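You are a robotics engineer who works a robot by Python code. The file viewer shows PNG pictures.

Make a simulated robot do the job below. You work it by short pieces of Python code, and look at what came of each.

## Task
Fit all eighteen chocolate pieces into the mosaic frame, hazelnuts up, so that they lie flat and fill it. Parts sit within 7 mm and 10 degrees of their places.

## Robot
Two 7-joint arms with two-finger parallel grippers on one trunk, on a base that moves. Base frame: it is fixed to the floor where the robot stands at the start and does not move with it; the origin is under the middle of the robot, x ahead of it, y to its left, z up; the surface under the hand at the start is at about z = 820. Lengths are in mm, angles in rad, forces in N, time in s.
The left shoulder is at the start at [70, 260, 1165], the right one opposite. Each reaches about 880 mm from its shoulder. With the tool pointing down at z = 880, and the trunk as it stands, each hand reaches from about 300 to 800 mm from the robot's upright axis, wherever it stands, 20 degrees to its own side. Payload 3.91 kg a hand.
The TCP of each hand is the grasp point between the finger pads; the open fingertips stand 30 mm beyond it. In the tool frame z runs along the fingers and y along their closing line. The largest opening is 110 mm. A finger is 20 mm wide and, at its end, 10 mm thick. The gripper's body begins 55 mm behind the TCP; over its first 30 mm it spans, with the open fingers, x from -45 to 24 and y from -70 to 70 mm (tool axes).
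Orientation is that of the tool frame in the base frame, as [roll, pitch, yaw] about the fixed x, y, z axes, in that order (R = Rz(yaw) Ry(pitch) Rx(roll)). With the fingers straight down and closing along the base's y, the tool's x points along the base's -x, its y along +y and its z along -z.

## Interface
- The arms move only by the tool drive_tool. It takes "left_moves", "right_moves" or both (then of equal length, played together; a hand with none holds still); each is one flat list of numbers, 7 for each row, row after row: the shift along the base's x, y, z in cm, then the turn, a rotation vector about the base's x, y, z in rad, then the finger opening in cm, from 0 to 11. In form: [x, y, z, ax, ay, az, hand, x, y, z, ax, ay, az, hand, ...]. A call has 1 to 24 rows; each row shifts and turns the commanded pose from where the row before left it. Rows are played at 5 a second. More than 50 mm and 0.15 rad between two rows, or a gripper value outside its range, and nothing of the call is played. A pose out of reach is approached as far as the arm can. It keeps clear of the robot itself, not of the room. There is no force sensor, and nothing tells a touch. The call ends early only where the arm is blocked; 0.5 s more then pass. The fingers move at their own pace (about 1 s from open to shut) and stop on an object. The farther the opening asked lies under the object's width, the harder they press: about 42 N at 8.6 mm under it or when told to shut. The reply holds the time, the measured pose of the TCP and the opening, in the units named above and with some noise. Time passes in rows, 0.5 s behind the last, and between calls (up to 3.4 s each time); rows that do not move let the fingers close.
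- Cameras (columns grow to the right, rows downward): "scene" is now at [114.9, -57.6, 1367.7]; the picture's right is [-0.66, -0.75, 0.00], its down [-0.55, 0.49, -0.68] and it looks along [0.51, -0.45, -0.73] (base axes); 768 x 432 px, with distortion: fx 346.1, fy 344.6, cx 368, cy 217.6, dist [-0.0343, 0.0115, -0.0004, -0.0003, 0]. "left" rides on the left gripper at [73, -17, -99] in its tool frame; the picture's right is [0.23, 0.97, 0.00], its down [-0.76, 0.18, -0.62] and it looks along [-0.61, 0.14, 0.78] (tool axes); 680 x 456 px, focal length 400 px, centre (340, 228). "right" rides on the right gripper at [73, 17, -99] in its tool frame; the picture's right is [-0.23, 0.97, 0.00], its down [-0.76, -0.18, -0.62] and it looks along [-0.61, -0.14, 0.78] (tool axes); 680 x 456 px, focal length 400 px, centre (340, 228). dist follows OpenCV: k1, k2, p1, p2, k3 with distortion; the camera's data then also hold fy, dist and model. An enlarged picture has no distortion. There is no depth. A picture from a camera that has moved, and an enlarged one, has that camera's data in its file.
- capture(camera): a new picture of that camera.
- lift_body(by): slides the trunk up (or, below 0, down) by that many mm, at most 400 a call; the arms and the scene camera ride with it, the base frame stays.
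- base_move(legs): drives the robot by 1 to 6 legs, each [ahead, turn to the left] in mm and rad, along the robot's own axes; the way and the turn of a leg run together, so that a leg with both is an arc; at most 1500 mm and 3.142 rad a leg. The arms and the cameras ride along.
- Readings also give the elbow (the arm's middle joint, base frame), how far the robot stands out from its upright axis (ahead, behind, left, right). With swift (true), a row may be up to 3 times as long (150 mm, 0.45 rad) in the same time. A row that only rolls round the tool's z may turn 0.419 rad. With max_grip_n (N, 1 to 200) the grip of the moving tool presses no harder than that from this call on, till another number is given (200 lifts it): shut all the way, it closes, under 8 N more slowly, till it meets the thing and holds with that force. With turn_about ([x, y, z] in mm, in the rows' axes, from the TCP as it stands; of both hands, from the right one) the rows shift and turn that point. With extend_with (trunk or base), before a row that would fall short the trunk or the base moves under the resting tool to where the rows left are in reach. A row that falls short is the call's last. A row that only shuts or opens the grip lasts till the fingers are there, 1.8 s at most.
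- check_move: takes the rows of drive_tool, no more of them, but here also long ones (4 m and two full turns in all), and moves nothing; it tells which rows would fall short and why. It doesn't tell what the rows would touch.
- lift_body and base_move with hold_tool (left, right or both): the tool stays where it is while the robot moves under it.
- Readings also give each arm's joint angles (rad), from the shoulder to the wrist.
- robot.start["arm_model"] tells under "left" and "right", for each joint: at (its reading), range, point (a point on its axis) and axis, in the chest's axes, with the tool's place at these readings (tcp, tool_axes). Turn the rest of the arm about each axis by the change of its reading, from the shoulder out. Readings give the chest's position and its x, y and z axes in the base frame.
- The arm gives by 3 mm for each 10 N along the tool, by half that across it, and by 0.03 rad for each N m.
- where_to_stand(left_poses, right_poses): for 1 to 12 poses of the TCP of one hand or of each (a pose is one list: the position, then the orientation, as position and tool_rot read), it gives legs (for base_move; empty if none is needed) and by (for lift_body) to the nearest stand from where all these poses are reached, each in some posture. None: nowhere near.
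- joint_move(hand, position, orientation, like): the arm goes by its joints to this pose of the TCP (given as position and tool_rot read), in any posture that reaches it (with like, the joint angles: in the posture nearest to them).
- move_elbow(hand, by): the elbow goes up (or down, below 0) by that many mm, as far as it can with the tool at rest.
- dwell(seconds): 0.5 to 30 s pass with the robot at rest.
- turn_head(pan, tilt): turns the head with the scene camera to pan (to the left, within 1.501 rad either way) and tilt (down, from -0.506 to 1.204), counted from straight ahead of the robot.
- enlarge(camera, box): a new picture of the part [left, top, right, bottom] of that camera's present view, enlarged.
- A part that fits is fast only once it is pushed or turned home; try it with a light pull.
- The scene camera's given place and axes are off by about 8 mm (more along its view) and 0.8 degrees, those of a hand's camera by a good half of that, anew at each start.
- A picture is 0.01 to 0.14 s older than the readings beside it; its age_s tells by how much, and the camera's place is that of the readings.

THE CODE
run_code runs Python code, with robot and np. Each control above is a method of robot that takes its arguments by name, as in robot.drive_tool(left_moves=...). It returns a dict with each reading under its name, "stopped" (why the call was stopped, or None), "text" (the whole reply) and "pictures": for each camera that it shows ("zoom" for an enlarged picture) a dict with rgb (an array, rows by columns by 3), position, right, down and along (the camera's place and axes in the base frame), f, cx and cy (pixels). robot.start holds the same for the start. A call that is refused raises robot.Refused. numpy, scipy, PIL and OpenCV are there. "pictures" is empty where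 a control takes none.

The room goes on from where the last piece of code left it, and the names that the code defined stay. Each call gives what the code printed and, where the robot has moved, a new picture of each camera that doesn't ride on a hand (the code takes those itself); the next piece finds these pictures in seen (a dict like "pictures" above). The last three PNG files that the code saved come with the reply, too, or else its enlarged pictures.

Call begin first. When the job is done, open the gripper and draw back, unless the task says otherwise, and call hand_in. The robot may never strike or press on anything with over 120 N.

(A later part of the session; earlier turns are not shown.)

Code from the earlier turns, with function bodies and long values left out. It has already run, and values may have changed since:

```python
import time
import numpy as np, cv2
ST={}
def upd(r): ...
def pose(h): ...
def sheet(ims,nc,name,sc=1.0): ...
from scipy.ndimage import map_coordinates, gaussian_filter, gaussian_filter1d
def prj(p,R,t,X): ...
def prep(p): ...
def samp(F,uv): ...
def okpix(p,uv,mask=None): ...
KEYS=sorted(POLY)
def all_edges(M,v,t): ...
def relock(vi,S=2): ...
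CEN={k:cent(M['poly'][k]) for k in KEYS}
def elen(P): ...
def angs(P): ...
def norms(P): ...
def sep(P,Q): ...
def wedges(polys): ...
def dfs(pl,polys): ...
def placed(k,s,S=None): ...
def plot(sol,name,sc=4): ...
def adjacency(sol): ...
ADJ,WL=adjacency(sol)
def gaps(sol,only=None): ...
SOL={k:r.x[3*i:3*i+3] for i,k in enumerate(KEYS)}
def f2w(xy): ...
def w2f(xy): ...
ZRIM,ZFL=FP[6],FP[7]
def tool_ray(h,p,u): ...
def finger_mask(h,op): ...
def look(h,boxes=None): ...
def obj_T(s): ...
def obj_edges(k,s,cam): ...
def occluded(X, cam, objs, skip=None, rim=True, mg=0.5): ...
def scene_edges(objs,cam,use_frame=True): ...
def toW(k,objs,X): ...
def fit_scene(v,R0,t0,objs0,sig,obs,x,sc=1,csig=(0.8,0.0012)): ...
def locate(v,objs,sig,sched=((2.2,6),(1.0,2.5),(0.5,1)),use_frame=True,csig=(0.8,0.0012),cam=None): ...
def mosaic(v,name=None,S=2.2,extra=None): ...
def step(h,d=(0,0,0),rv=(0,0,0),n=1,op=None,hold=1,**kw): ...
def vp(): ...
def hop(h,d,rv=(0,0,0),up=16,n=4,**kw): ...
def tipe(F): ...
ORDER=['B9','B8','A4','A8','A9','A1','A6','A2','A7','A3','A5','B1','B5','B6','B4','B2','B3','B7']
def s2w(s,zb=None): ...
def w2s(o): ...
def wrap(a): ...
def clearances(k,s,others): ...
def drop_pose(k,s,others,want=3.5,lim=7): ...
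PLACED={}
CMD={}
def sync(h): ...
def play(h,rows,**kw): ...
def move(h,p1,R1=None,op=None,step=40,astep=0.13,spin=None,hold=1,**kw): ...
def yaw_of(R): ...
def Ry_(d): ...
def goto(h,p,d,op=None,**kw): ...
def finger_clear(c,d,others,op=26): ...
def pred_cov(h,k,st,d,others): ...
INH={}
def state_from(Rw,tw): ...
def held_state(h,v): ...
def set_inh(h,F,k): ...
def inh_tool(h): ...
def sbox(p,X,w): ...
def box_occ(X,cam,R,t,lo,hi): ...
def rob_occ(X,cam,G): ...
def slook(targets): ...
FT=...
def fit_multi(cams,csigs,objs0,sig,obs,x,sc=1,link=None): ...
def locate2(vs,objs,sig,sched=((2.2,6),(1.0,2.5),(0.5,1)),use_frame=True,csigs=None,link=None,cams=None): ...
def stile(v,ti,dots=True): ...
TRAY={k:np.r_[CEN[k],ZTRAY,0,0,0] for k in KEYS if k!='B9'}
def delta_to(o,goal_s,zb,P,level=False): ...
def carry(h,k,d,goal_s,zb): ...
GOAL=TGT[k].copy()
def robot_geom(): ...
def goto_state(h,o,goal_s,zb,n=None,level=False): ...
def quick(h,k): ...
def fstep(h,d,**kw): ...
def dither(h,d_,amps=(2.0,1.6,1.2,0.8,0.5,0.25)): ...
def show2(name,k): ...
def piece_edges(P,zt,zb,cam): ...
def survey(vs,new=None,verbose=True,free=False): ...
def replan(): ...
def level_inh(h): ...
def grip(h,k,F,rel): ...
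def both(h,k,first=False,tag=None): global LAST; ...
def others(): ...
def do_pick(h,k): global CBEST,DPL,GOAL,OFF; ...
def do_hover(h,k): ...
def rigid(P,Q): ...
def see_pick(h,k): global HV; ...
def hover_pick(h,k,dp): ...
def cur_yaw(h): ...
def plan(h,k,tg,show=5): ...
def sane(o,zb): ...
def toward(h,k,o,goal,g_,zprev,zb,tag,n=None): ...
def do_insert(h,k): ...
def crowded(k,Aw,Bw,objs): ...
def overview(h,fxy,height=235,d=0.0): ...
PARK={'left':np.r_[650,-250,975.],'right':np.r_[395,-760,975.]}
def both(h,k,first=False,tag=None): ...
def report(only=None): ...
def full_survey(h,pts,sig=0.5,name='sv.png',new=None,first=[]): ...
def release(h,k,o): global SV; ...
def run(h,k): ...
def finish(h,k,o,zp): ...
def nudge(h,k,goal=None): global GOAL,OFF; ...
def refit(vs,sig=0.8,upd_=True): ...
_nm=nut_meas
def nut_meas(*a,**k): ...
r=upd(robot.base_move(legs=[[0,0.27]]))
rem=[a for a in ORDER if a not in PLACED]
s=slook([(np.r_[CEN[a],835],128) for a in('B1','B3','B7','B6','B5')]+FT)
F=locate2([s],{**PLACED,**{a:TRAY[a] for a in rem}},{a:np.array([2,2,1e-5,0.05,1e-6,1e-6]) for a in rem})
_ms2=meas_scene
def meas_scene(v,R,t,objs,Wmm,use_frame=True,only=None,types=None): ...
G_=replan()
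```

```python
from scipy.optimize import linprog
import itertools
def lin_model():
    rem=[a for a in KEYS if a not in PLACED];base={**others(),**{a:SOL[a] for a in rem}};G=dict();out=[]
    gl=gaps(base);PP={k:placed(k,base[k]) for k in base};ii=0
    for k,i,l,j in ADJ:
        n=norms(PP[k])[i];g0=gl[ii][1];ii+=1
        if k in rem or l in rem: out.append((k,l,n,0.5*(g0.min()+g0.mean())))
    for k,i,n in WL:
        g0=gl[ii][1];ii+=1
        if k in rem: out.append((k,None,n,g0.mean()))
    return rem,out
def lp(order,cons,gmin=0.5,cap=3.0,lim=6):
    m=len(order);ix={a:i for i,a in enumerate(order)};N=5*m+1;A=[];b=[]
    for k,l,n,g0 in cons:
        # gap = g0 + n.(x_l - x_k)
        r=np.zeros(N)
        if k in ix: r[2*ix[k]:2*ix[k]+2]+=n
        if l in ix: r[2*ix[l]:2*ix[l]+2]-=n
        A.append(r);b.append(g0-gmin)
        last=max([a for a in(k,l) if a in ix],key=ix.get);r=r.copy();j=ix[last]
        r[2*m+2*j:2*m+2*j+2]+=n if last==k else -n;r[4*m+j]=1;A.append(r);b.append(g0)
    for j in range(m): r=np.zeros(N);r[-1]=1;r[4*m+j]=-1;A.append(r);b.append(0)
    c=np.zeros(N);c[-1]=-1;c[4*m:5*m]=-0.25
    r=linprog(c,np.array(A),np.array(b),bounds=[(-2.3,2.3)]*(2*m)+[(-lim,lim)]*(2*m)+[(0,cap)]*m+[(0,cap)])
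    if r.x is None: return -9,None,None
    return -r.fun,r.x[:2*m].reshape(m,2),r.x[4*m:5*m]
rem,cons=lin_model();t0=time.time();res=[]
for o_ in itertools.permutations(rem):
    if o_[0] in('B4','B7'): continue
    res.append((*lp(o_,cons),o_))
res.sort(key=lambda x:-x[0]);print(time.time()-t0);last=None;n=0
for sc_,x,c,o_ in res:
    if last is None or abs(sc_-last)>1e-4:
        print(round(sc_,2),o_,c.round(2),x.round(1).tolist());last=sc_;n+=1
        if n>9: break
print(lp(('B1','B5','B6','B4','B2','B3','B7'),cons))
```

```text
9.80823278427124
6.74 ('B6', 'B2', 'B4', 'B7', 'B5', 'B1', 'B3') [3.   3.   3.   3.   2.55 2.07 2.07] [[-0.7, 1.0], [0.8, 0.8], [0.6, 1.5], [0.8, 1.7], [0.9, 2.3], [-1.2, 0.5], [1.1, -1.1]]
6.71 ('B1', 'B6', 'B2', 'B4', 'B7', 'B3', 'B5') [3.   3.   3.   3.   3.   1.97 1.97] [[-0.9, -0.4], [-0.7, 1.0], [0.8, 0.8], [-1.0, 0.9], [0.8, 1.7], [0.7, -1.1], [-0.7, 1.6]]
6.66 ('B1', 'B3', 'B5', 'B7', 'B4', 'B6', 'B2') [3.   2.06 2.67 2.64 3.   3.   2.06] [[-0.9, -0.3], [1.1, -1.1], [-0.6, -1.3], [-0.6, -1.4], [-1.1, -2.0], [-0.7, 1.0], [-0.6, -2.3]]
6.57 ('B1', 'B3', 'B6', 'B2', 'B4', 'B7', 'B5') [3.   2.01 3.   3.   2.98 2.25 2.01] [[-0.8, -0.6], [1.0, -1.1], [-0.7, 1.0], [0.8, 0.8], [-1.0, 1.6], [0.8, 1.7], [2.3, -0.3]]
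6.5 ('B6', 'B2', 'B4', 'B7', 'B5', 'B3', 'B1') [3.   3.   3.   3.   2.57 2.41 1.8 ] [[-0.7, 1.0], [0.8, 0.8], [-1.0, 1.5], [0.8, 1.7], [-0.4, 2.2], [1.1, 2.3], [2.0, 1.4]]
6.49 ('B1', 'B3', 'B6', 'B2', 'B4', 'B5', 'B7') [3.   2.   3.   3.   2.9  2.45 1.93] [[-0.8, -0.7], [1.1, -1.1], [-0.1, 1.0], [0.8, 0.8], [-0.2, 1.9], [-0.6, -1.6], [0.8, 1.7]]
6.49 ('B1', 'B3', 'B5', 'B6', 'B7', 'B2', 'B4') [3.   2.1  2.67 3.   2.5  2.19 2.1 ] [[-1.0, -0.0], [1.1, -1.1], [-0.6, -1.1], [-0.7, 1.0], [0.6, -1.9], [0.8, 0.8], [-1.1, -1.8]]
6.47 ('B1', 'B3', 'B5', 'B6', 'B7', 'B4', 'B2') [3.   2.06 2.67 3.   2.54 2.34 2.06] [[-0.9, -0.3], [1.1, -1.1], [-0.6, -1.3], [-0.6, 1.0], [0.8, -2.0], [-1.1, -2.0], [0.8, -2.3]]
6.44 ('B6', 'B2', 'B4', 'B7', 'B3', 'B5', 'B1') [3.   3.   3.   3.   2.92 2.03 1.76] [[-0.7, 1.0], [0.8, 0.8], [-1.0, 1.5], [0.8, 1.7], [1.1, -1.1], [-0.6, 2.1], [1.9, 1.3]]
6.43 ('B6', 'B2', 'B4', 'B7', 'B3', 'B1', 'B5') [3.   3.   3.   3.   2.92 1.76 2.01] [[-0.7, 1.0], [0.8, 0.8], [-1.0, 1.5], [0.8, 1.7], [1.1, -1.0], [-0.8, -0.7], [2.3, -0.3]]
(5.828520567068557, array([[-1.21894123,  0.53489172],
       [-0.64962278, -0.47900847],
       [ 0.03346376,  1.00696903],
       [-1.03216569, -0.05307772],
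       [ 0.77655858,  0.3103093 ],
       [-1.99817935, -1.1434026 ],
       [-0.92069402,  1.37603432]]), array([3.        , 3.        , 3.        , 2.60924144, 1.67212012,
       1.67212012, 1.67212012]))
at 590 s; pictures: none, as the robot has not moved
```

```python
ORD2=['B1','B6','B2','B4','B7','B3','B5']
def replan():
    rem,cons=lin_model();o_=[a for a in ORD2 if a in rem]+[a for a in rem if a not in ORD2]
    for gm in(0.5,0.3,0.1):
        sc_,x,c=lp(o_,cons,gmin=gm)
        if x is not None: break
    print('planned clearances',dict(zip(o_,c.round(2).tolist())))
    return {**others(),**{a:SOL[a]+np.r_[x[i],0] for i,a in enumerate(o_)}}
PARK['right']=np.r_[400,-745,985.]
run('right','B1');run('right','B6')
```

```text
===== B1
planned clearances {'B1': 3.0, 'B6': 3.0, 'B2': 3.0, 'B4': 3.0, 'B7': 3.0, 'B3': 1.97, 'B5': 1.97}
goal-nominal [-0.91 -0.35  0.  ] drop off [6. 3. 0.] clear 3.44
  d -0.25 pick 0.56 fingerclear 11.8 [0.1  0.12 0.17 0.09]
over B1 moved [ 0.06  0.12 -0.27  0.  ] in tool [ 0.6  -1.15 77.93] n 16 15
held B1 open 14.2 pos in tool [-9.200e-01 -1.000e-02  5.193e+01] axis [ 0.009  0.002 -1.   ] yaw 0.001 n 13 res 0.12
   neighbour B8 shifted [ 0.767 -0.171 -0.003]
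   neighbour A9 shifted [-0.45   0.081  0.002]
   neighbour A1 shifted [-0.047  0.481 -0.005]
   neighbour A6 shifted [-0.161  0.347 -0.001]
   neighbour A2 shifted [-0.186  0.303 -0.001]
   neighbour A7 shifted [-0.334  0.28   0.002]
hover B1: err [7.62 4.42] 0.2deg zb 25.8 tilt [-0.003  0.013] sd [0.1  0.09 0.15] res [0.12 0.55] n [8, 4] slip [ 0.3  0.1 -0.6] gaps {'wn': 5.2, 'A2': 3.5}
   neighbour B8 shifted [ 0.62  -0.083 -0.003]
   neighbour A9 shifted [-0.468  0.128  0.001]
   neighbour A1 shifted [-0.095  0.487 -0.004]
   neighbour A2 shifted [-0.229  0.395 -0.003]
   neighbour A7 shifted [-0.329  0.369  0.001]
align B1: err [4.22 1.8 ] -0.2deg zb 21.1 tilt [-0.002  0.011] sd [0.1  0.09 0.14] res [0.08 0.38] n [7, 2] slip [ 0.  -0.  -0.1] gaps {'wn': 2.5, 'A6': 5.0, 'A2': 3.0}
   neighbour B9 shifted [ 0.299  0.283 -0.003]
   neighbour A9 shifted [-0.349  0.171  0.   ]
   neighbour A1 shifted [-0.036  0.445 -0.008]
   neighbour A2 shifted [-0.083  0.469 -0.002]
   neighbour A7 shifted [-0.164  0.383  0.002]
enter B1: err [6.84 3.23] -0.4deg zb 12.4 tilt [-0.002  0.012] sd [0.07 0.08 0.11] res [0.09 0.35] n [7, 12] slip [ 0.2  0.1 -0.4] gaps {'wn': 3.8, 'A2': 3.9}
   neighbour A9 shifted [-0.317  0.192  0.001]
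   neighbour A2 shifted [-0.127  0.491 -0.002]
   neighbour A7 shifted [-0.234  0.444  0.002]
down B1: err [6.14 1.56] -0.0deg zb 3.8 tilt [-0.003  0.016] sd [0.1  0.09 0.15] res [0.12 0.1 ] n [7, 1] slip [-0.1  0.1 -0.5] gaps {'wn': 2.4, 'A2': 4.6}
   neighbour A9 shifted [-0.31   0.176  0.001]
   neighbour A1 shifted [-0.033  0.451 -0.005]
   neighbour A2 shifted [-0.165  0.447 -0.003]
   neighbour A7 shifted [-0.193  0.386 -0.   ]
slid B1: err [0.1  1.36] 0.1deg zb 2.2 tilt [-0.001  0.014] sd [0.1  0.08 0.14] res [0.12 0.14] n [8, 6] slip [ 0.6 -0.2 -0.3] gaps {'wn': 2.1, 'A6': 1.1, 'A2': 0.4}
   neighbour A1 shifted [-0.014  0.426 -0.006]
   neighbour A2 shifted [-0.165  0.442 -0.003]
   neighbour A7 shifted [-0.209  0.392  0.   ]
trim B1: err [0.08 0.32] 0.0deg zb 2.2 tilt [-0.003  0.016] sd [0.1  0.09 0.15] res [0.11 0.14] n [7, 5] slip [ 0.1  0.  -0.6] gaps {'wn': 1.1, 'A6': 0.7, 'A2': 1.1}
   neighbour A1 shifted [-0.037  0.454 -0.006]
   neighbour A2 shifted [-0.172  0.419 -0.003]
   neighbour A7 shifted [-0.206  0.365 -0.   ]
set B1: err [-0.09  0.51] 0.0deg zb -0.2 tilt [-0.     0.009] sd [0.09 0.08 0.13] res [0.08 0.12] n [7, 4] slip [ 0.1 -0.1  0.4] gaps {'wn': 1.3, 'A6': 0.6, 'A2': 0.8}
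shifts {'B9': [-0.6, 0.3], 'B8': [-0.4, 1.0], 'A4': [-0.2, -0.4], 'A8': [-0.3, -0.3], 'A9': [-0.3, -0.6], 'A1': [-0.5, -0.2], 'A6': [-0.6, -0.2], 'A2': [-0.4, -0.3], 'A7': [-0.3, -0.3], 'A3': [-0.3, -0.7], 'A5': [-0.3, -0.4], 'B1': [-0.2, -0.2]}
worst residual B9 0.13
from nominal {'B1': [-1.2, -0.1, 0.1]}
gaps [('A2B1', [0.9, 1.1]), ('A6B1', [0.9, 1.1]), ('B1w', [1.1, 1.1])]
===== B6
planned clearances {'B6': 3.0, 'B2': 3.0, 'B4': 3.0, 'B7': 3.0, 'B3': 2.11, 'B5': 2.11}
goal-nominal [-1.04  1.01  0.  ] drop off [ 5.5 -3.5  0. ] clear 3.61
  d -0.25 pick -2.24 fingerclear 24.6 [0.19 0.26 0.37 0.19]
over B6 moved [-0.02 -0.81 -0.1  -0.  ] in tool [-1.31  2.34 75.93] n 17 17
held B6 open 13.5 pos in tool [ 1.14  0.11 52.55] axis [ 0.002 -0.    -1.   ] yaw 0.003 n 14 res 0.08
   neighbour B8 shifted [-0.616  0.313  0.002]
   neighbour A9 shifted [ 0.412 -0.13  -0.   ]
hover B6: err [ 6.34 -3.55] -0.2deg zb 27.9 tilt [ 0.007 -0.002] sd [0.12 0.13 0.16] res [0.04 0.27] n [4, 12] slip [-0.5 -0.2  0.4] gaps {'wf': 3.9, 'A5': 4.2}
   neighbour B8 shifted [-0.636  0.324  0.002]
   neighbour A9 shifted [ 0.375 -0.088 -0.   ]
   neighbour A3 shifted [ 0.323 -0.144 -0.002]
align B6: err [ 4.57 -4.22] -0.2deg zb 22.1 tilt [ 0.007 -0.006] sd [0.12 0.12 0.15] res [0.08 0.34] n [4, 14] slip [-0.3 -0.1  0.4] gaps {'wf': 4.6, 'A3': 4.8, 'A5': 2.4}
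   neighbour A3 shifted [-0.294  0.351  0.   ]
enter B6: err [ 5.01 -3.02] -0.1deg zb 8.9 tilt [ 0.01  -0.004] sd [0.15 0.15 0.25] res [0.09 0.08] n [5, 4] slip [ 0.1  0.1 -0. ] gaps {'wf': 3.4, 'A3': 5.5, 'A5': 3.5}
Traceback (most recent call last):
  File "code66", line 29, in run
    print('=====',k);do_pick(h,k);do_hover(h,k);o=do_insert(h,k);release(h,k,o)
                                                  ~~~~~~~~~^^^^^
  File "code63", line 19, in do_insert
    o=toward(h,k,o,GOAL+OFF,0.5,21.5,13,'enter')
  File "code63", line 7, in toward
    goto_state(h,o,w2s(o)-g_*np.r_[e[:2],wrap(e[2])],ZFL+zb+0.4*ez,n=n);o,cl=both(h,k,tag=tag);sane(o,zb);return o
                                                                                               ~~~~^^^^^^
  File "code63", line 4, in sane
    assert abs(o[2]-ZFL-zb)<3.2 and np.abs(v['slip']).max()<1.3 and v['rs'][0]<0.3,'check piece'
           ^^^^^^^^^^^^^^^^^^^^^^^^^^^^^^^^^^^^^^^^^^^^^^^^^^^^^^^^^^^^^^^^^^^^^^^
AssertionError: check piece
at 639 s; pictures: scene, done_B1.png
```

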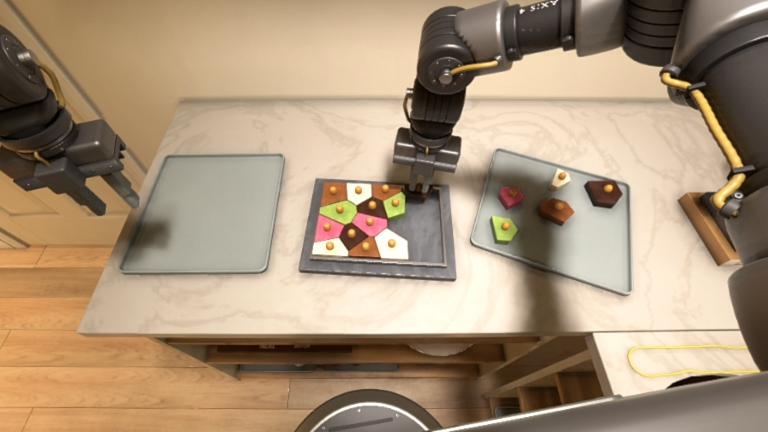

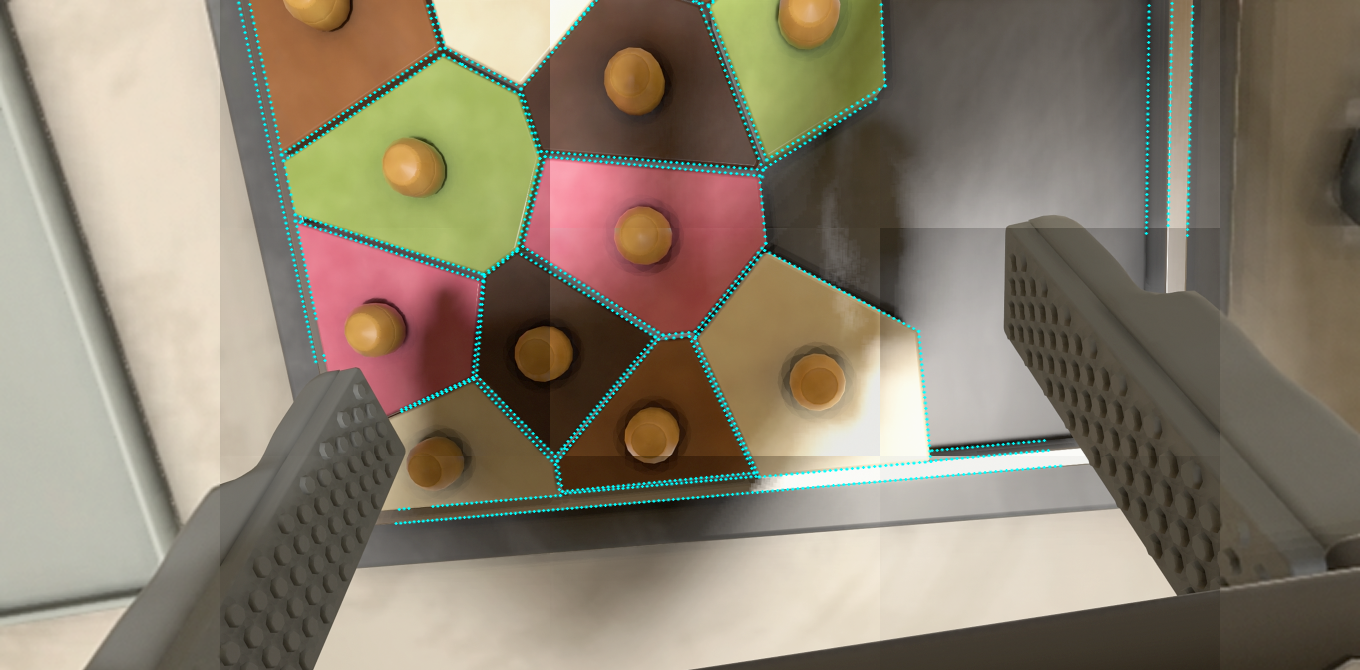

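```python
h='right';k='B6'
v=LAST[0];print(v['fit']['P'],v['tcp'][0],CMD[h][0],v['fit']['dt'],ST['chest position'],ST['right_joint angles'],inh_tool(h))
upd(robot.dwell(seconds=2));o,cl=both(h,k,tag='again')
v=LAST[0];print(v['fit']['P'],v['tcp'][0],CMD[h][0],v['fit']['dt'],ST['chest position'])
show2('r1.png',k)
```

```text
[ 528.8807449  -596.03143518  898.0569453 ] [ 528.4 -595.6  898.7] [ 528.6023446  -595.5747436   898.72400219] [-0.57825955 -0.88534876 -0.14666339] [41.5, -289.7, 1234.3] [1.714, 0.335, -2.105, 1.606, -1.072, 0.12, 0.058] (array([ 6.71835806e-01, -3.51728804e-02,  5.30889263e+01]), array([ 5.78763441e-17,  1.73130598e-18, -1.00000000e+00]))
   neighbour A3 shifted [-0.221  0.338 -0.001]
again B6: err [ 4.91 -2.88] -0.1deg zb 8.6 tilt [ 0.011 -0.004] sd [0.15 0.15 0.25] res [0.09 0.08] n [5, 4] slip [ 0.1  0.  -0. ] gaps {'wf': 3.3, 'A3': 5.4, 'A5': 3.5}
[ 529.06270026 -596.01141331  897.79982602] [ 528.6 -595.5  898.4] [ 528.6023446  -595.5747436   898.72400219] [-0.59839437 -0.9168676  -0.1330898 ] [41.5, -289.7, 1234.3]
at 641 s; pictures: scene, r1.png
```

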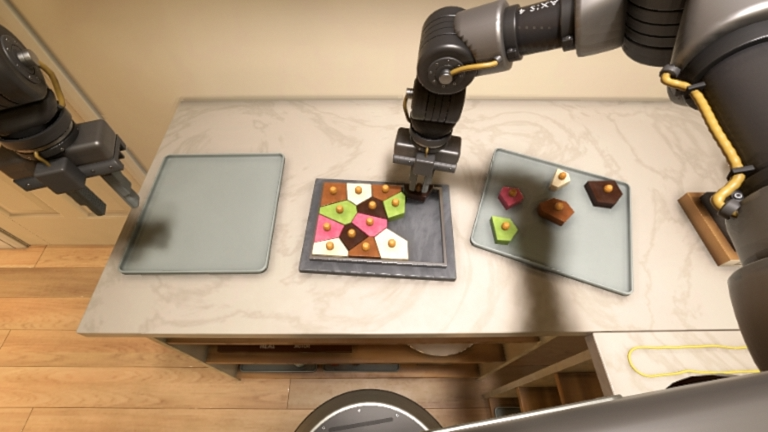

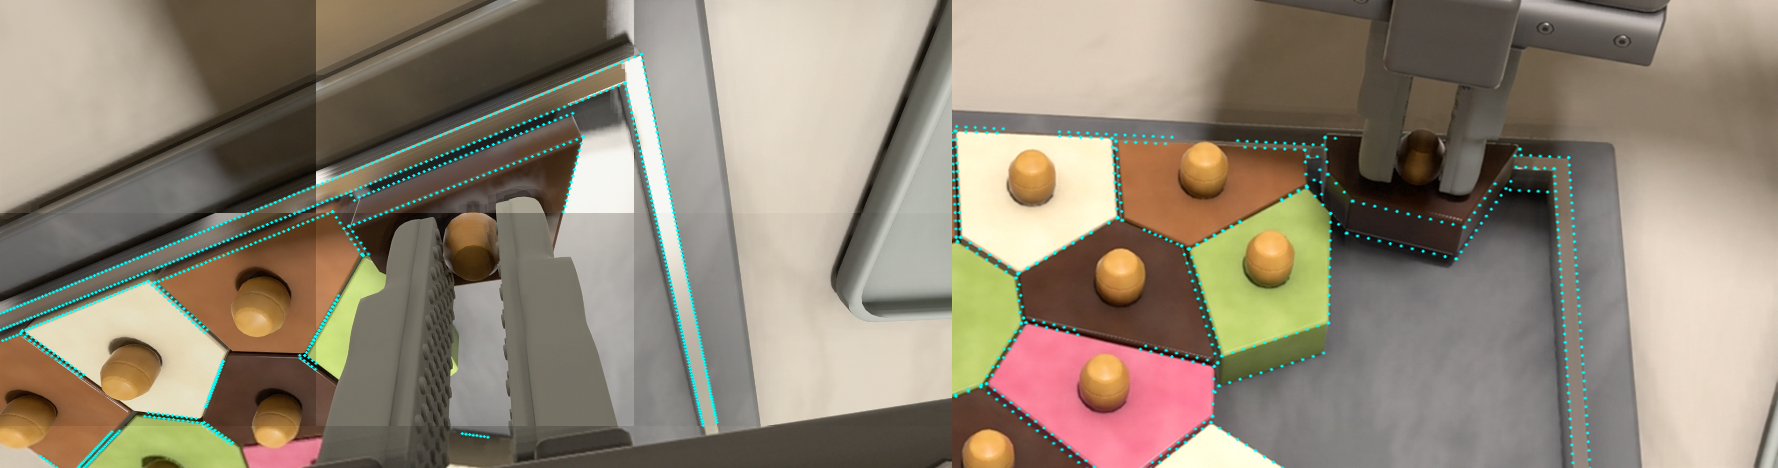

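```python
v,s,o,cl=LAST
def crop(v,ti,X,hw,hh,S,dots=True,gam=0.6):
    p=v['tiles'][ti];F=v['fit'];u=prj(p,F['R'],F['t'],X);x0,y0=u[0]-hw,u[1]-hh
    A=np.array([[S,0,-S*x0+0.5*S-0.5],[0,S,-S*y0+0.5*S-0.5]]);im=cv2.warpAffine(p['rgb'],A,(int(2*hw*S),int(2*hh*S)),flags=cv2.INTER_CUBIC)
    im=(255*(im/255.)**gam).astype(np.uint8);q=dict(f=p['f']*S,cx=(p['cx']-x0)*S,cy=(p['cy']-y0)*S)
    if dots:
      for k,i,ty,A,B in scene_edges(F['objs'],F['t'],F['use_frame']):
        Xs=np.linspace(toW(k,F['objs'],A),toW(k,F['objs'],B),max(4,int(np.linalg.norm(A-B)/3)))
        for u in prj(q,F['R'],F['t'],Xs[~occluded(Xs,F['t'],F['objs'],skip=k,rim=k!='F',mg=0)]):
            if np.abs(u).max()<2000: cv2.circle(im,(int(u[0]*16-8),int(u[1]*16-8)),20,(0,255,255),-1,cv2.LINE_AA,4)
    return im
sheet([crop(s,3,o[:3]+[0,0,15],120,80,4,False),crop(s,3,o[:3]+[0,0,15],120,80,4)],2,'r2.png')
print([(q['i'],q['ty'],round(float(q['e'].mean()),2)) for x in (v,s) for q in x['fit']['obs'] if q['k']==k])
```

```text
[(0, 's', 0.01), (1, 't', 0.14), (1, 't', 0.09), (1, 'b', -0.09), (2, 's', 0.0), (2, 't', -0.03), (2, 't', -0.08), (2, 'b', 0.12), (2, 'b', 0.05)]
at 641 s; pictures: r2.png
```

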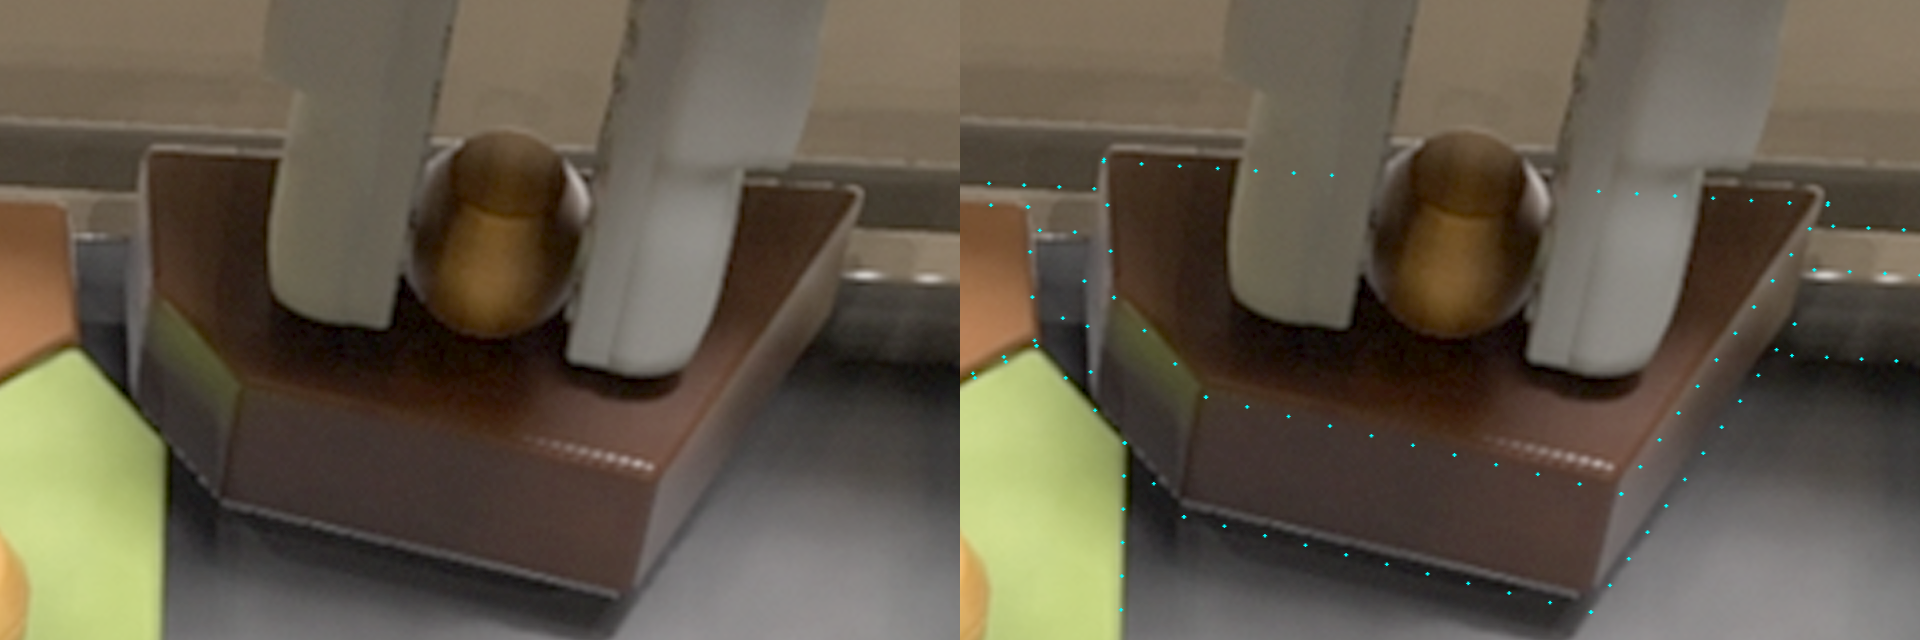

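```python
def depth_scan(v,s,k,o,rng_=3.5):
    F=s['fit'];R,t=F['R'],F['t'];ray_=o[:3]+[0,0,15]-v['fit']['t'];ray_/=ray_[2]
    us=[prj(p,R,t,o[:3]+[0,0,15]) for p in s['tiles']];p=s['tiles'][int(np.argmin([np.linalg.norm((u-[384,217])*[1,1.7]) for u in us]))]
    G=prep(p);objs={**PLACED,k:o};pts=[];nr=[];wt=[]
    for kk,i,ty,A,B in scene_edges({k:o},t,False):
        Aw,Bw=toW(k,objs,A),toW(k,objs,B);X=np.linspace(Aw,Bw,max(4,int(np.linalg.norm(A-B))))[1:-1]
        ok=~occluded(X,t,objs,skip=k,mg=1.0)&~rob_occ(X,t,s['G'])&okpix(p,prj(p,R,t,X))
        if ok.sum()<3: continue
        d=prj(p,R,t,Bw)-prj(p,R,t,Aw);d/=np.linalg.norm(d);pts.append(X[ok]);nr+=[[d[1],-d[0]]]*ok.sum()
    if not pts: return 0,0,None
    X=np.vstack(pts);nr=np.array(nr);ds=np.arange(-rng_,rng_+.01,0.1)
    U=prj(p,R,t,X[None]+ds[:,None,None]*ray_)
    sc=np.sqrt(np.linalg.norm(samp(G,U+nr*1.2)-samp(G,U-nr*1.2),axis=-1)).mean(1);sc=gaussian_filter1d(sc,3,mode='nearest')
    return ds[sc.argmax()],len(X),(ray_,sc)
dz,n,(ry,sc)=depth_scan(v,s,k,o);print(dz,n,ry,sc[::3].round(2))
def fix_depth(h,k):
    v,s,o,cl=LAST;dz,n,x=depth_scan(v,s,k,o)
    if n>25 and 0.45<abs(dz)<3.3 and x[1].max()>1.08*x[1][35]:
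        INH[h]=(INH[h][0],INH[h][1]+v['fit']['R'].T@(x[0]*dz));print('   depth scan shifts by',round(dz,1),'-> in hand',inh_tool(h)[0].round(2));return True
    print('   depth scan',round(dz,1),n);return False
if fix_depth(h,k): o,cl=both(h,k,tag='again');fix_depth(h,k)
v,s,o,cl=LAST;sheet([crop(s,3,o[:3]+[0,0,15],120,80,4)],1,'r3.png')
```

```text
0.8000000000000043 170 [ 0.3624033  -0.41973118  1.        ] [0.32 0.32 0.32 0.33 0.33 0.33 0.32 0.32 0.33 0.35 0.37 0.38 0.41 0.45
 0.48 0.47 0.45 0.43 0.41 0.39 0.38 0.37 0.35 0.35]
   depth scan shifts by 0.8 -> in hand [ 1.14  0.08 52.28]
   neighbour A3 shifted [-0.434  0.204  0.001]
again B6: err [ 5.2  -2.42] 0.1deg zb 9.0 tilt [ 0.007 -0.   ] sd [0.12 0.12 0.16] res [0.13 0.16] n [5, 11] slip [ 0.2  0.1 -0.1] gaps {'wf': 2.9, 'A3': 5.5, 'A5': 4.0}
   depth scan 0.1 168
at 641 s; pictures: r3.png
```

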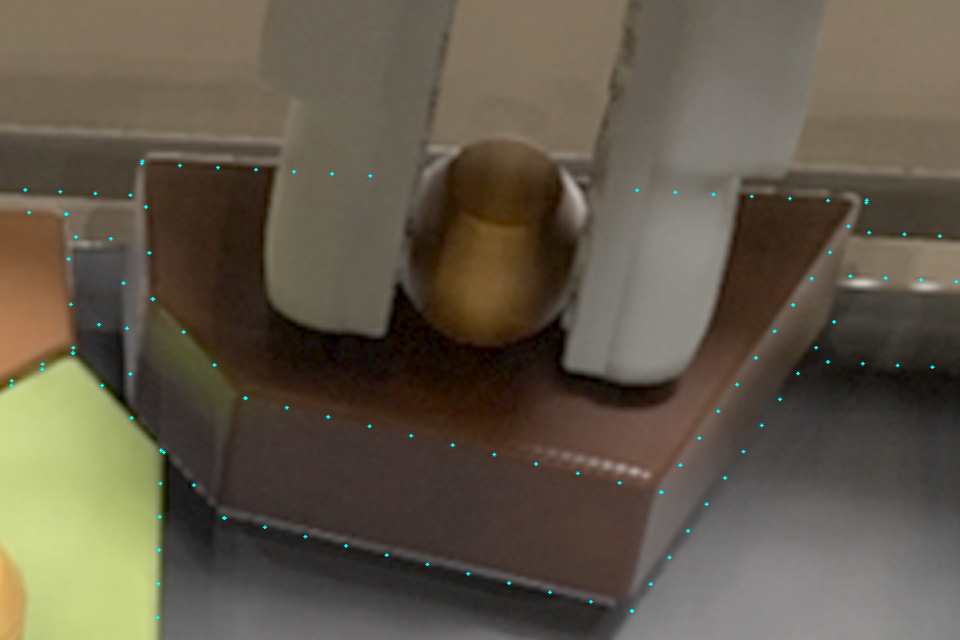

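```python
def do_hover(h,k,need=None):
    carry(h,k,DPL,GOAL+OFF,ZFL+27);upd(robot.dwell(seconds=2.5));o,cl=both(h,k,True,'hover')
    if fix_depth(h,k): o,cl=both(h,k,tag='again')
    need=min(2.0,CBEST-0.45) if need is None else need
    for i in range(7):
        e=w2s(o)-GOAL-OFF
        if i>0 and min(cl.values())>need: break
        g_=0.8 if i==0 else 0.6
        goto_state(h,o,w2s(o)-g_*np.r_[e[:2],wrap(e[2])],ZFL+22+(0.4*(o[2]-ZFL-22) if i else 0));upd(robot.dwell(seconds=0.7));o,cl=both(h,k,tag='align')
    else: raise RuntimeError('not aligned')
    print('   reading-cmd',(pose(h)[0]-CMD[h][0]).round(1))
    return o,cl
import io,contextlib
def quiet(f,*a,**k):
    b=io.StringIO()
    try:
        with contextlib.redirect_stdout(b): return f(*a,**k)
    finally: print('\n'.join(l for l in b.getvalue().splitlines() if not(l.strip().startswith('neighbour') and np.abs(np.array(l.split('[')[1].split(']')[0].split(),float)[:2]).max()<0.7)))
def rest():
    o=LAST[2]
    o=toward(h,k,o,GOAL+OFF,0.6,None,3.5,'down');o=toward(h,k,o,GOAL+OFF/np.linalg.norm(OFF)*0.3,1,3.5,2,'slid',n=3);o=finish(h,k,o,2);release(h,k,o)
quiet(rest)
k='B2';quiet(do_pick,h,k);quiet(do_hover,h,k);show2('r4.png',k)
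```

```text
down B6: err [ 4.96 -3.39] 0.2deg zb 3.8 tilt [0.01 0.  ] sd [0.12 0.12 0.15] res [0.09 0.11] n [5, 10] slip [0.  0.1 0.1] gaps {'wf': 3.8, 'A3': 5.5, 'A5': 3.2}
slid B6: err [ 0.24 -0.23] 0.1deg zb 2.8 tilt [ 0.007 -0.002] sd [0.14 0.14 0.17] res [0.09 0.19] n [4, 8] slip [0.1 0.  0.1] gaps {'wf': 0.7, 'A3': 0.9, 'A5': 1.4}
set B6: err [-0.09 -0.14] 0.1deg zb 0.4 tilt [ 0.009 -0.002] sd [0.13 0.13 0.15] res [0.04 0.22] n [4, 8] slip [ 0.1 -0.1 -0.3] gaps {'wf': 0.6, 'A3': 0.6, 'A5': 1.2}
shifts {'B9': [0.3, -0.4], 'B8': [0.2, -1.0], 'A6': [0.3, -0.0], 'A3': [0.1, 0.4]}
worst residual B9 0.16
from nominal {'B6': [-1.2, 0.8, 0.1]}
gaps [('A3B6', [0.4, 0.1]), ('A5B6', [0.9, 0.8]), ('B6w', [0.7, 0.8])]
planned clearances {'B2': 3.0, 'B4': 3.0, 'B7': 3.0, 'B3': 1.96, 'B5': 2.0}
goal-nominal [0.78 0.84 0.  ] drop off [-3. -6.  0.] clear 3.45
  d -1.50 pick 1.16 fingerclear 15.3 [0.21 0.19 0.31 0.22]
over B2 moved [ 0.15 -0.62 -0.08 -0.  ] in tool [7.600e-01 4.000e-02 7.815e+01] n 18 15
held B2 open 13.8 pos in tool [-1.59 -0.09 51.98] axis [ 0.002  0.004 -1.   ] yaw -0.0 n 13 res 0.06
hover B2: err [-2.56 -5.24] 0.5deg zb 28.2 tilt [-0.002 -0.001] sd [0.13 0.14 0.24] res [0.07 0.06] n [3, 4] slip [ 0.6 -0.1 -1.4] gaps {'wr': 2.8, 'wf': 5.6, 'B6': 3.3}
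   depth scan 0.3 102
align B2: err [-2.46 -4.79] 0.4deg zb 21.2 tilt [0.    0.002] sd [0.11 0.13 0.2 ] res [0.22 0.15] n [4, 6] slip [ 0.1  0.2 -0.2] gaps {'wr': 2.7, 'wf': 5.2, 'B6': 3.2}
   reading-cmd [ 0.8 -1.   0.1]
at 676 s; pictures: scene, done_B6.png, r4.png
```

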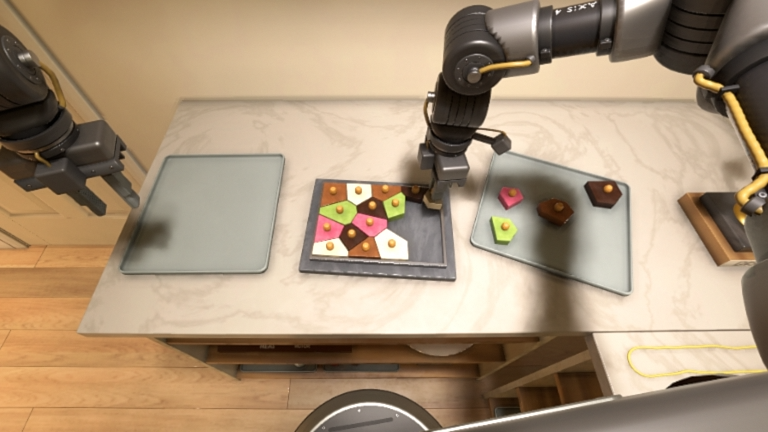

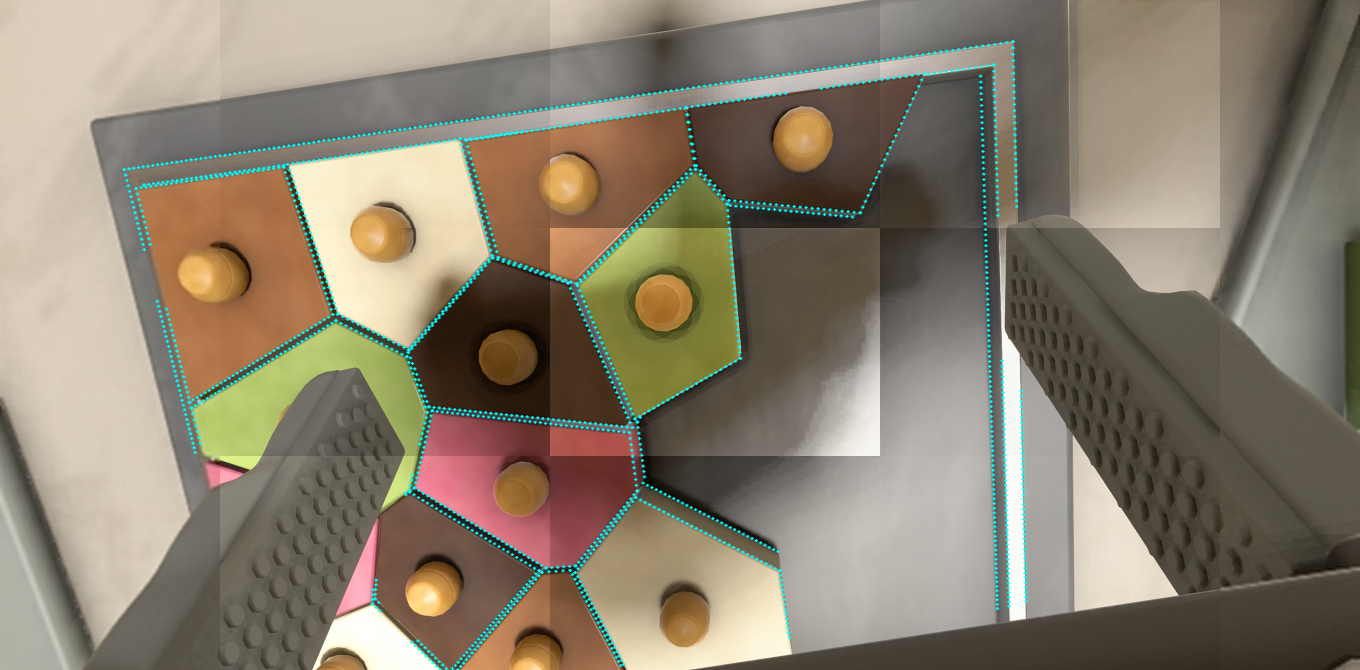

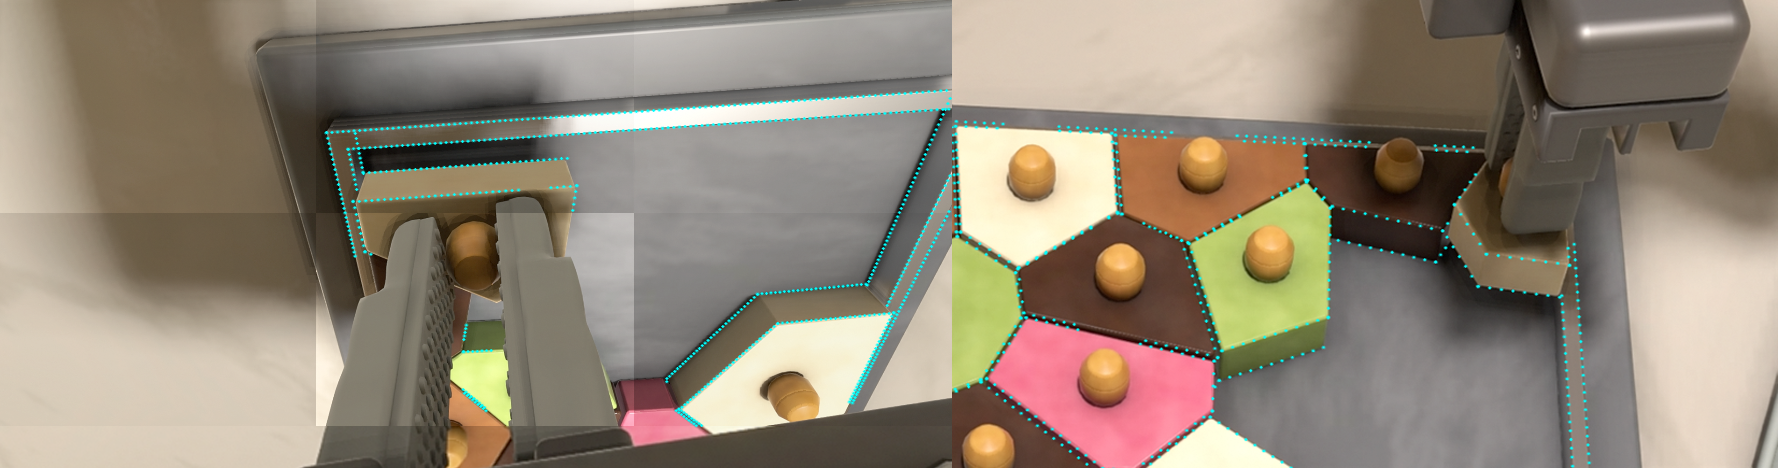

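```python
def do_insert(h,k):
    o,cl=LAST[2:]
    o=toward(h,k,o,GOAL+OFF,0.5,22,13.5,'enter')
    o=toward(h,k,o,GOAL+OFF,0.6,13.5,3.5,'down');zp=3.5
    if np.linalg.norm(OFF)>1: o=toward(h,k,o,GOAL+OFF/np.linalg.norm(OFF)*0.3,1,3.5,2,'slid',n=3);zp=2
    return finish(h,k,o,zp)
o=quiet(do_insert,h,k);quiet(release,h,k,o)
quiet(run,'right','B4')
```

```text
enter B2: err [-2.88 -5.02] 0.1deg zb 12.4 tilt [-0.002  0.001] sd [0.11 0.12 0.2 ] res [0.15 0.21] n [4, 6] slip [-0.1  0.1 -0. ] gaps {'wr': 3.3, 'wf': 5.5, 'B6': 3.0}
down B2: err [-3.12 -6.76] 0.1deg zb 3.8 tilt [-0.001 -0.   ] sd [0.1  0.15 0.2 ] res [0.15 0.14] n [3, 10] slip [0.  0.1 0.1] gaps {'wr': 3.5, 'B6': 3.7}
slid B2: err [-0.26 -0.38] 0.3deg zb 2.0 tilt [ 0.002 -0.   ] sd [0.11 0.15 0.21] res [0.2  0.15] n [3, 7] slip [ 0.2  0.2 -0.1] gaps {'wr': 0.6, 'wf': 0.8, 'B6': 3.0}
set B2: err [-0.16  0.17] 0.5deg zb 0.4 tilt [ 0.003 -0.002] sd [0.11 0.15 0.21] res [0.22 0.12] n [3, 8] slip [ 0.1  0.1 -0.1] gaps {'wr': 0.4, 'wf': 0.2, 'B6': 2.7}
shifts {}
worst residual A7 0.14
from nominal {'B2': [0.5, 0.9, -0.7]}
gaps [('B2B6', [2.5, 3.1]), ('B2w', [0.5, 0.4]), ('B2w', [1.1, 0.5])]
===== B4
planned clearances {'B4': 3.0, 'B7': 3.0, 'B3': 1.92, 'B5': 1.95}
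goal-nominal [0.24 0.81 0.  ] drop off [ 1. -6.  0.] clear 2.89
  d 1.50 pick -2.60 fingerclear 3.4 [0.23 0.18 0.4  0.26]
over B4 moved [ 0.47 -0.03 -0.07 -0.  ] in tool [ 2.08  1.97 77.24] n 17 17
held B4 open 13.2 pos in tool [-1.81 -0.17 52.47] axis [ 0.008  0.002 -1.   ] yaw -0.005 n 13 res 0.11
hover B4: err [ 1.96 -4.3 ] 0.4deg zb 30.3 tilt [0.003 0.006] sd [0.13 0.12 0.25] res [0.24 0.15] n [4, 15] slip [ 0.6  0.2 -1.6] gaps {'A5': 3.9, 'B6': 4.7, 'B2': 1.4}
   depth scan 0.1 188
align B4: err [ 1.93 -7.21] -0.0deg zb 21.3 tilt [0.003 0.007] sd [0.12 0.11 0.23] res [0.24 0.14] n [4, 16] slip [ 0.1  0.1 -0.4] gaps {'A5': 3.8, 'B2': 2.8}
   reading-cmd [-0.4 -0.8  0.6]
enter B4: err [ 0.47 -6.42] 0.1deg zb 12.5 tilt [0.002 0.008] sd [0.12 0.11 0.22] res [0.17 0.12] n [4, 15] slip [-0.   0.1  0.1] gaps {'A5': 2.4, 'B2': 3.7}
down B4: err [-0.02 -4.09] 0.5deg zb 3.5 tilt [0.003 0.009] sd [0.12 0.11 0.22] res [0.17 0.14] n [3, 20] slip [ 0.1  0.2 -0.1] gaps {'A5': 2.0, 'B6': 4.9, 'B2': 3.1}
slid B4: err [-0.36 -1.03] 0.2deg zb 1.2 tilt [-0.001  0.001] sd [0.14 0.13 0.22] res [0.19 0.16] n [3, 16] slip [ 0.   0.2 -0.1] gaps {'A5': 1.5, 'B6': 2.0, 'B2': 2.1}
trim B4: err [ 0.49 -0.93] 0.0deg zb 0.9 tilt [-0.     0.001] sd [0.13 0.11 0.21] res [0.18 0.14] n [3, 20] slip [ 0.1  0.1 -0. ] gaps {'A5': 2.3, 'B6': 1.8, 'B2': 1.3}
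trim B4: err [ 0.26 -0.61] -0.1deg zb 1.5 tilt [0. 0.] sd [0.13 0.11 0.21] res [0.15 0.13] n [3, 20] slip [ 0.   0.1 -0. ] gaps {'A5': 2.0, 'B6': 1.5, 'B2': 1.4}
set B4: err [ 1.28 -0.07] -1.4deg zb 0.3 tilt [-0.002 -0.   ] sd [0.14 0.13 0.22] res [0.19 0.13] n [3, 13] slip [-0.   0.2 -0.2] gaps {'A5': 2.6, 'B6': 0.2, 'B2': 0.2}
set B4: err [-0.09  0.18] -1.0deg zb 0.2 tilt [-0.001 -0.001] sd [0.14 0.13 0.22] res [0.24 0.17] n [3, 15] slip [ 0.   0.1 -0.1] gaps {'A5': 1.4, 'B6': 0.4, 'B2': 1.4}
shifts {'B4': [-0.1, -0.5]}
worst residual B6 0.16
from nominal {'B4': [0.1, 0.5, -0.0]}
gaps [('A5B4', [2.0, 1.6]), ('B2B4', [1.7, 1.8]), ('B4B6', [1.4, 1.3])]
at 737 s; pictures: scene, done_B2.png, done_B4.png
```

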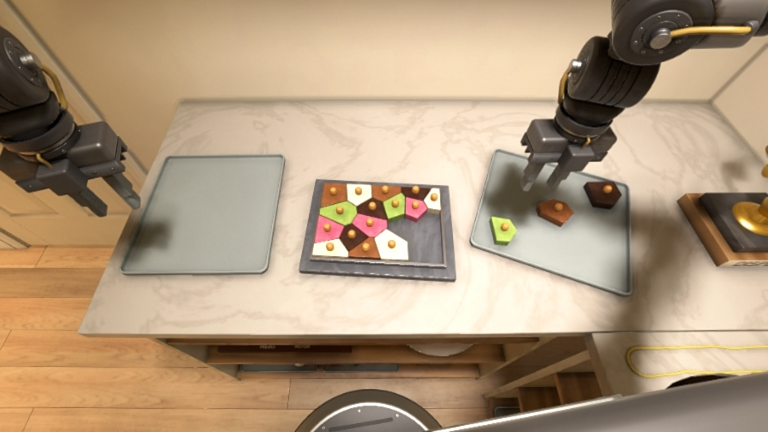

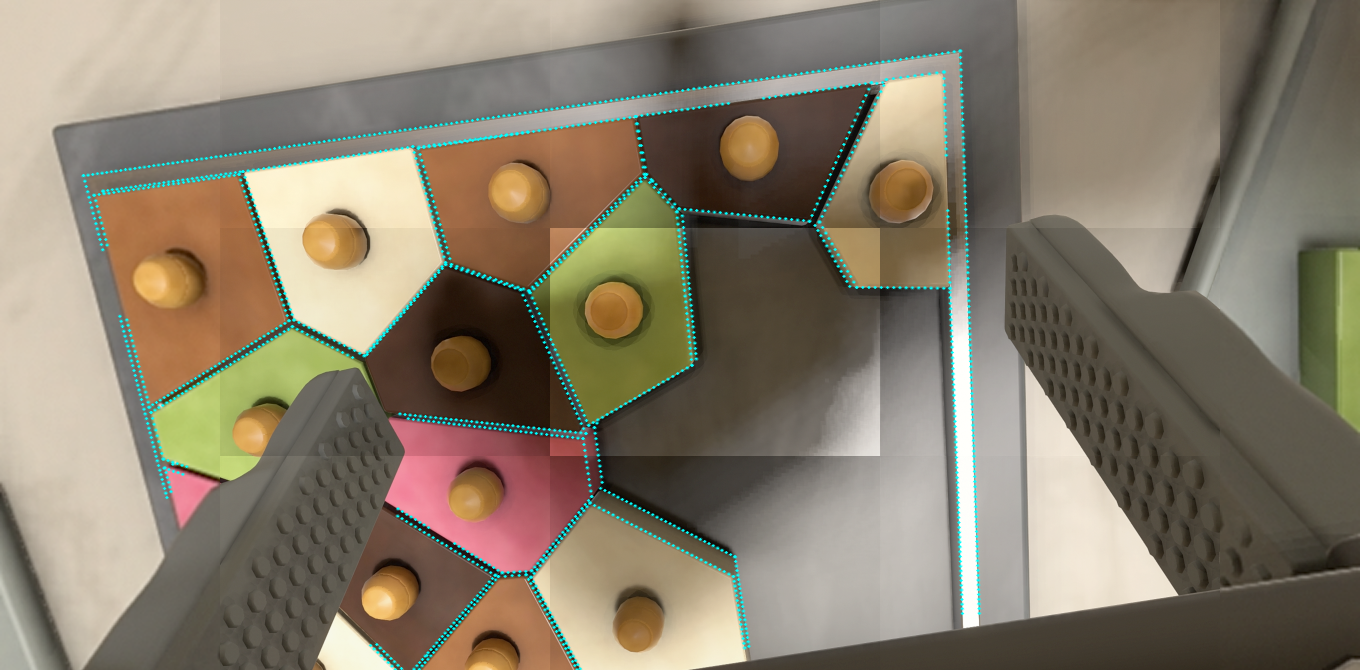

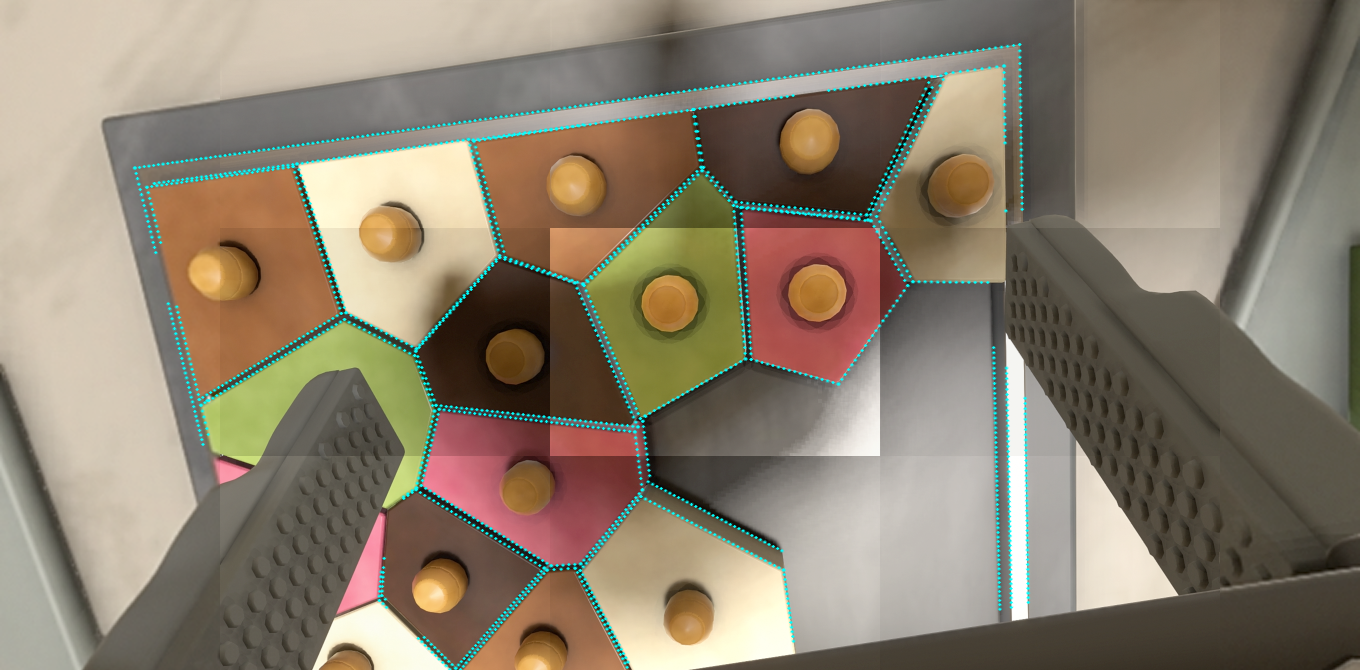

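```python
quiet(run,'right','B7')
k='B3';quiet(do_pick,h,k);quiet(do_hover,h,k);show2('r5.png',k)
```

```text
===== B7
planned clearances {'B7': 3.0, 'B3': 1.92, 'B5': 1.87}
goal-nominal [0.76 1.55 0.  ] drop off [-2.5 -6.   0. ] clear 2.94
  d 0.50 pick -2.58 fingerclear 22.3 [0.23 0.12 0.29 0.08]
over B7 moved [-0.13 -0.37 -0.38  0.  ] in tool [ 0.98  0.2  77.07] n 18 17
held B7 open 13.5 pos in tool [-0.5  -0.1  52.96] axis [ 0.005 -0.002 -1.   ] yaw -0.005 n 14 res 0.09
hover B7: err [-1.16 -6.  ] 0.4deg zb 27.4 tilt [-0.001  0.01 ] sd [0.18 0.09 0.27] res [0.12 0.2 ] n [8, 2] slip [-0.3  0.  -0. ] gaps {'wr': 1.4, 'B4': 4.0}
   depth scan shifts by 2.0 -> in hand [ 0.39  0.17 50.95]
again B7: err [-1.64 -5.2 ] 0.7deg zb 29.4 tilt [-0.001  0.009] sd [0.13 0.09 0.17] res [0.16 0.15] n [8, 8] slip [-0.3 -0.2  0.1] gaps {'wr': 1.7, 'B2': 5.6, 'B4': 3.0}
align B7: err [-2.95 -6.19] 0.4deg zb 22.1 tilt [0.    0.008] sd [0.13 0.09 0.17] res [0.13 0.14] n [7, 9] slip [-0.  -0.2 -0.2] gaps {'wr': 3.2, 'B4': 2.7}
   reading-cmd [-0.2 -0.1  1.1]
enter B7: err [-2.14 -5.45] 0.3deg zb 14.3 tilt [0.001 0.007] sd [0.13 0.09 0.17] res [0.13 0.16] n [7, 10] slip [-0.1 -0.1 -0. ] gaps {'wr': 2.4, 'B4': 2.9}
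down B7: err [-2.5  -5.85] 0.0deg zb 3.5 tilt [0.001 0.005] sd [0.14 0.09 0.19] res [0.06 0.18] n [5, 9] slip [ 0.1  0.  -0.2] gaps {'wr': 2.9, 'B4': 2.9}
slid B7: err [-0.08 -0.31] 0.1deg zb 1.6 tilt [-0.     0.006] sd [0.14 0.09 0.19] res [0.08 0.42] n [4, 10] slip [-0.1  0.   0.1] gaps {'wr': 0.5, 'B2': 0.7, 'B4': 1.3}
set B7: err [-0.03  0.14] -0.5deg zb 0.4 tilt [0.001 0.006] sd [0.14 0.09 0.17] res [0.05 0.18] n [5, 10] slip [ 0.1  0.  -0. ] gaps {'wr': 0.4, 'B2': 0.4, 'B4': 0.9}
shifts {}
worst residual A3 0.15
from nominal {'B7': [0.8, 1.6, -0.1]}
gaps [('B2B7', [0.7, 0.4]), ('B4B7', [1.1, 1.2]), ('B7w', [0.5, 0.5])]
planned clearances {'B3': 1.95, 'B5': 1.88}
goal-nominal [ 1.12 -1.14  0.  ] drop off [-1.5  2.   0. ] clear 1.75
  d 1.00 pick -2.06 fingerclear 26.0 [0.13 0.09 0.19 0.08]
over B3 moved [ 0.66 -0.92  0.06 -0.  ] in tool [ 1.14  1.82 75.69] n 18 18
held B3 open 14.0 pos in tool [ 2.000e-02 -1.000e-02  5.202e+01] axis [ 0.004  0.004 -1.   ] yaw -0.001 n 14 res 0.16
hover B3: err [-1.95  3.27] 0.3deg zb 26.7 tilt [-0.001  0.001] sd [0.12 0.1  0.17] res [0.09 0.13] n [8, 8] slip [ 0.2  0.2 -0.1] gaps {'wr': 2.3, 'wn': 3.6, 'B1': 1.5, 'B7': 0.5}
   depth scan -0.1 231
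align B3: err [-0.74  2.41] 0.3deg zb 22.6 tilt [0. 0.] sd [0.12 0.1  0.17] res [0.09 0.13] n [8, 7] slip [0. 0. 0.] gaps {'wr': 1.1, 'wn': 2.8, 'B1': 2.6, 'B7': 1.1}
align B3: err [-1.76  1.57] 0.2deg zb 22.2 tilt [ 0.002 -0.   ] sd [0.12 0.11 0.17] res [0.09 0.18] n [8, 7] slip [0. 0. 0.] gaps {'wr': 2.1, 'wn': 2.0, 'B1': 1.5, 'B7': 2.2}
   reading-cmd [-0.7 -0.6 -0.3]
at 799 s; pictures: scene, done_B7.png, r5.png
```

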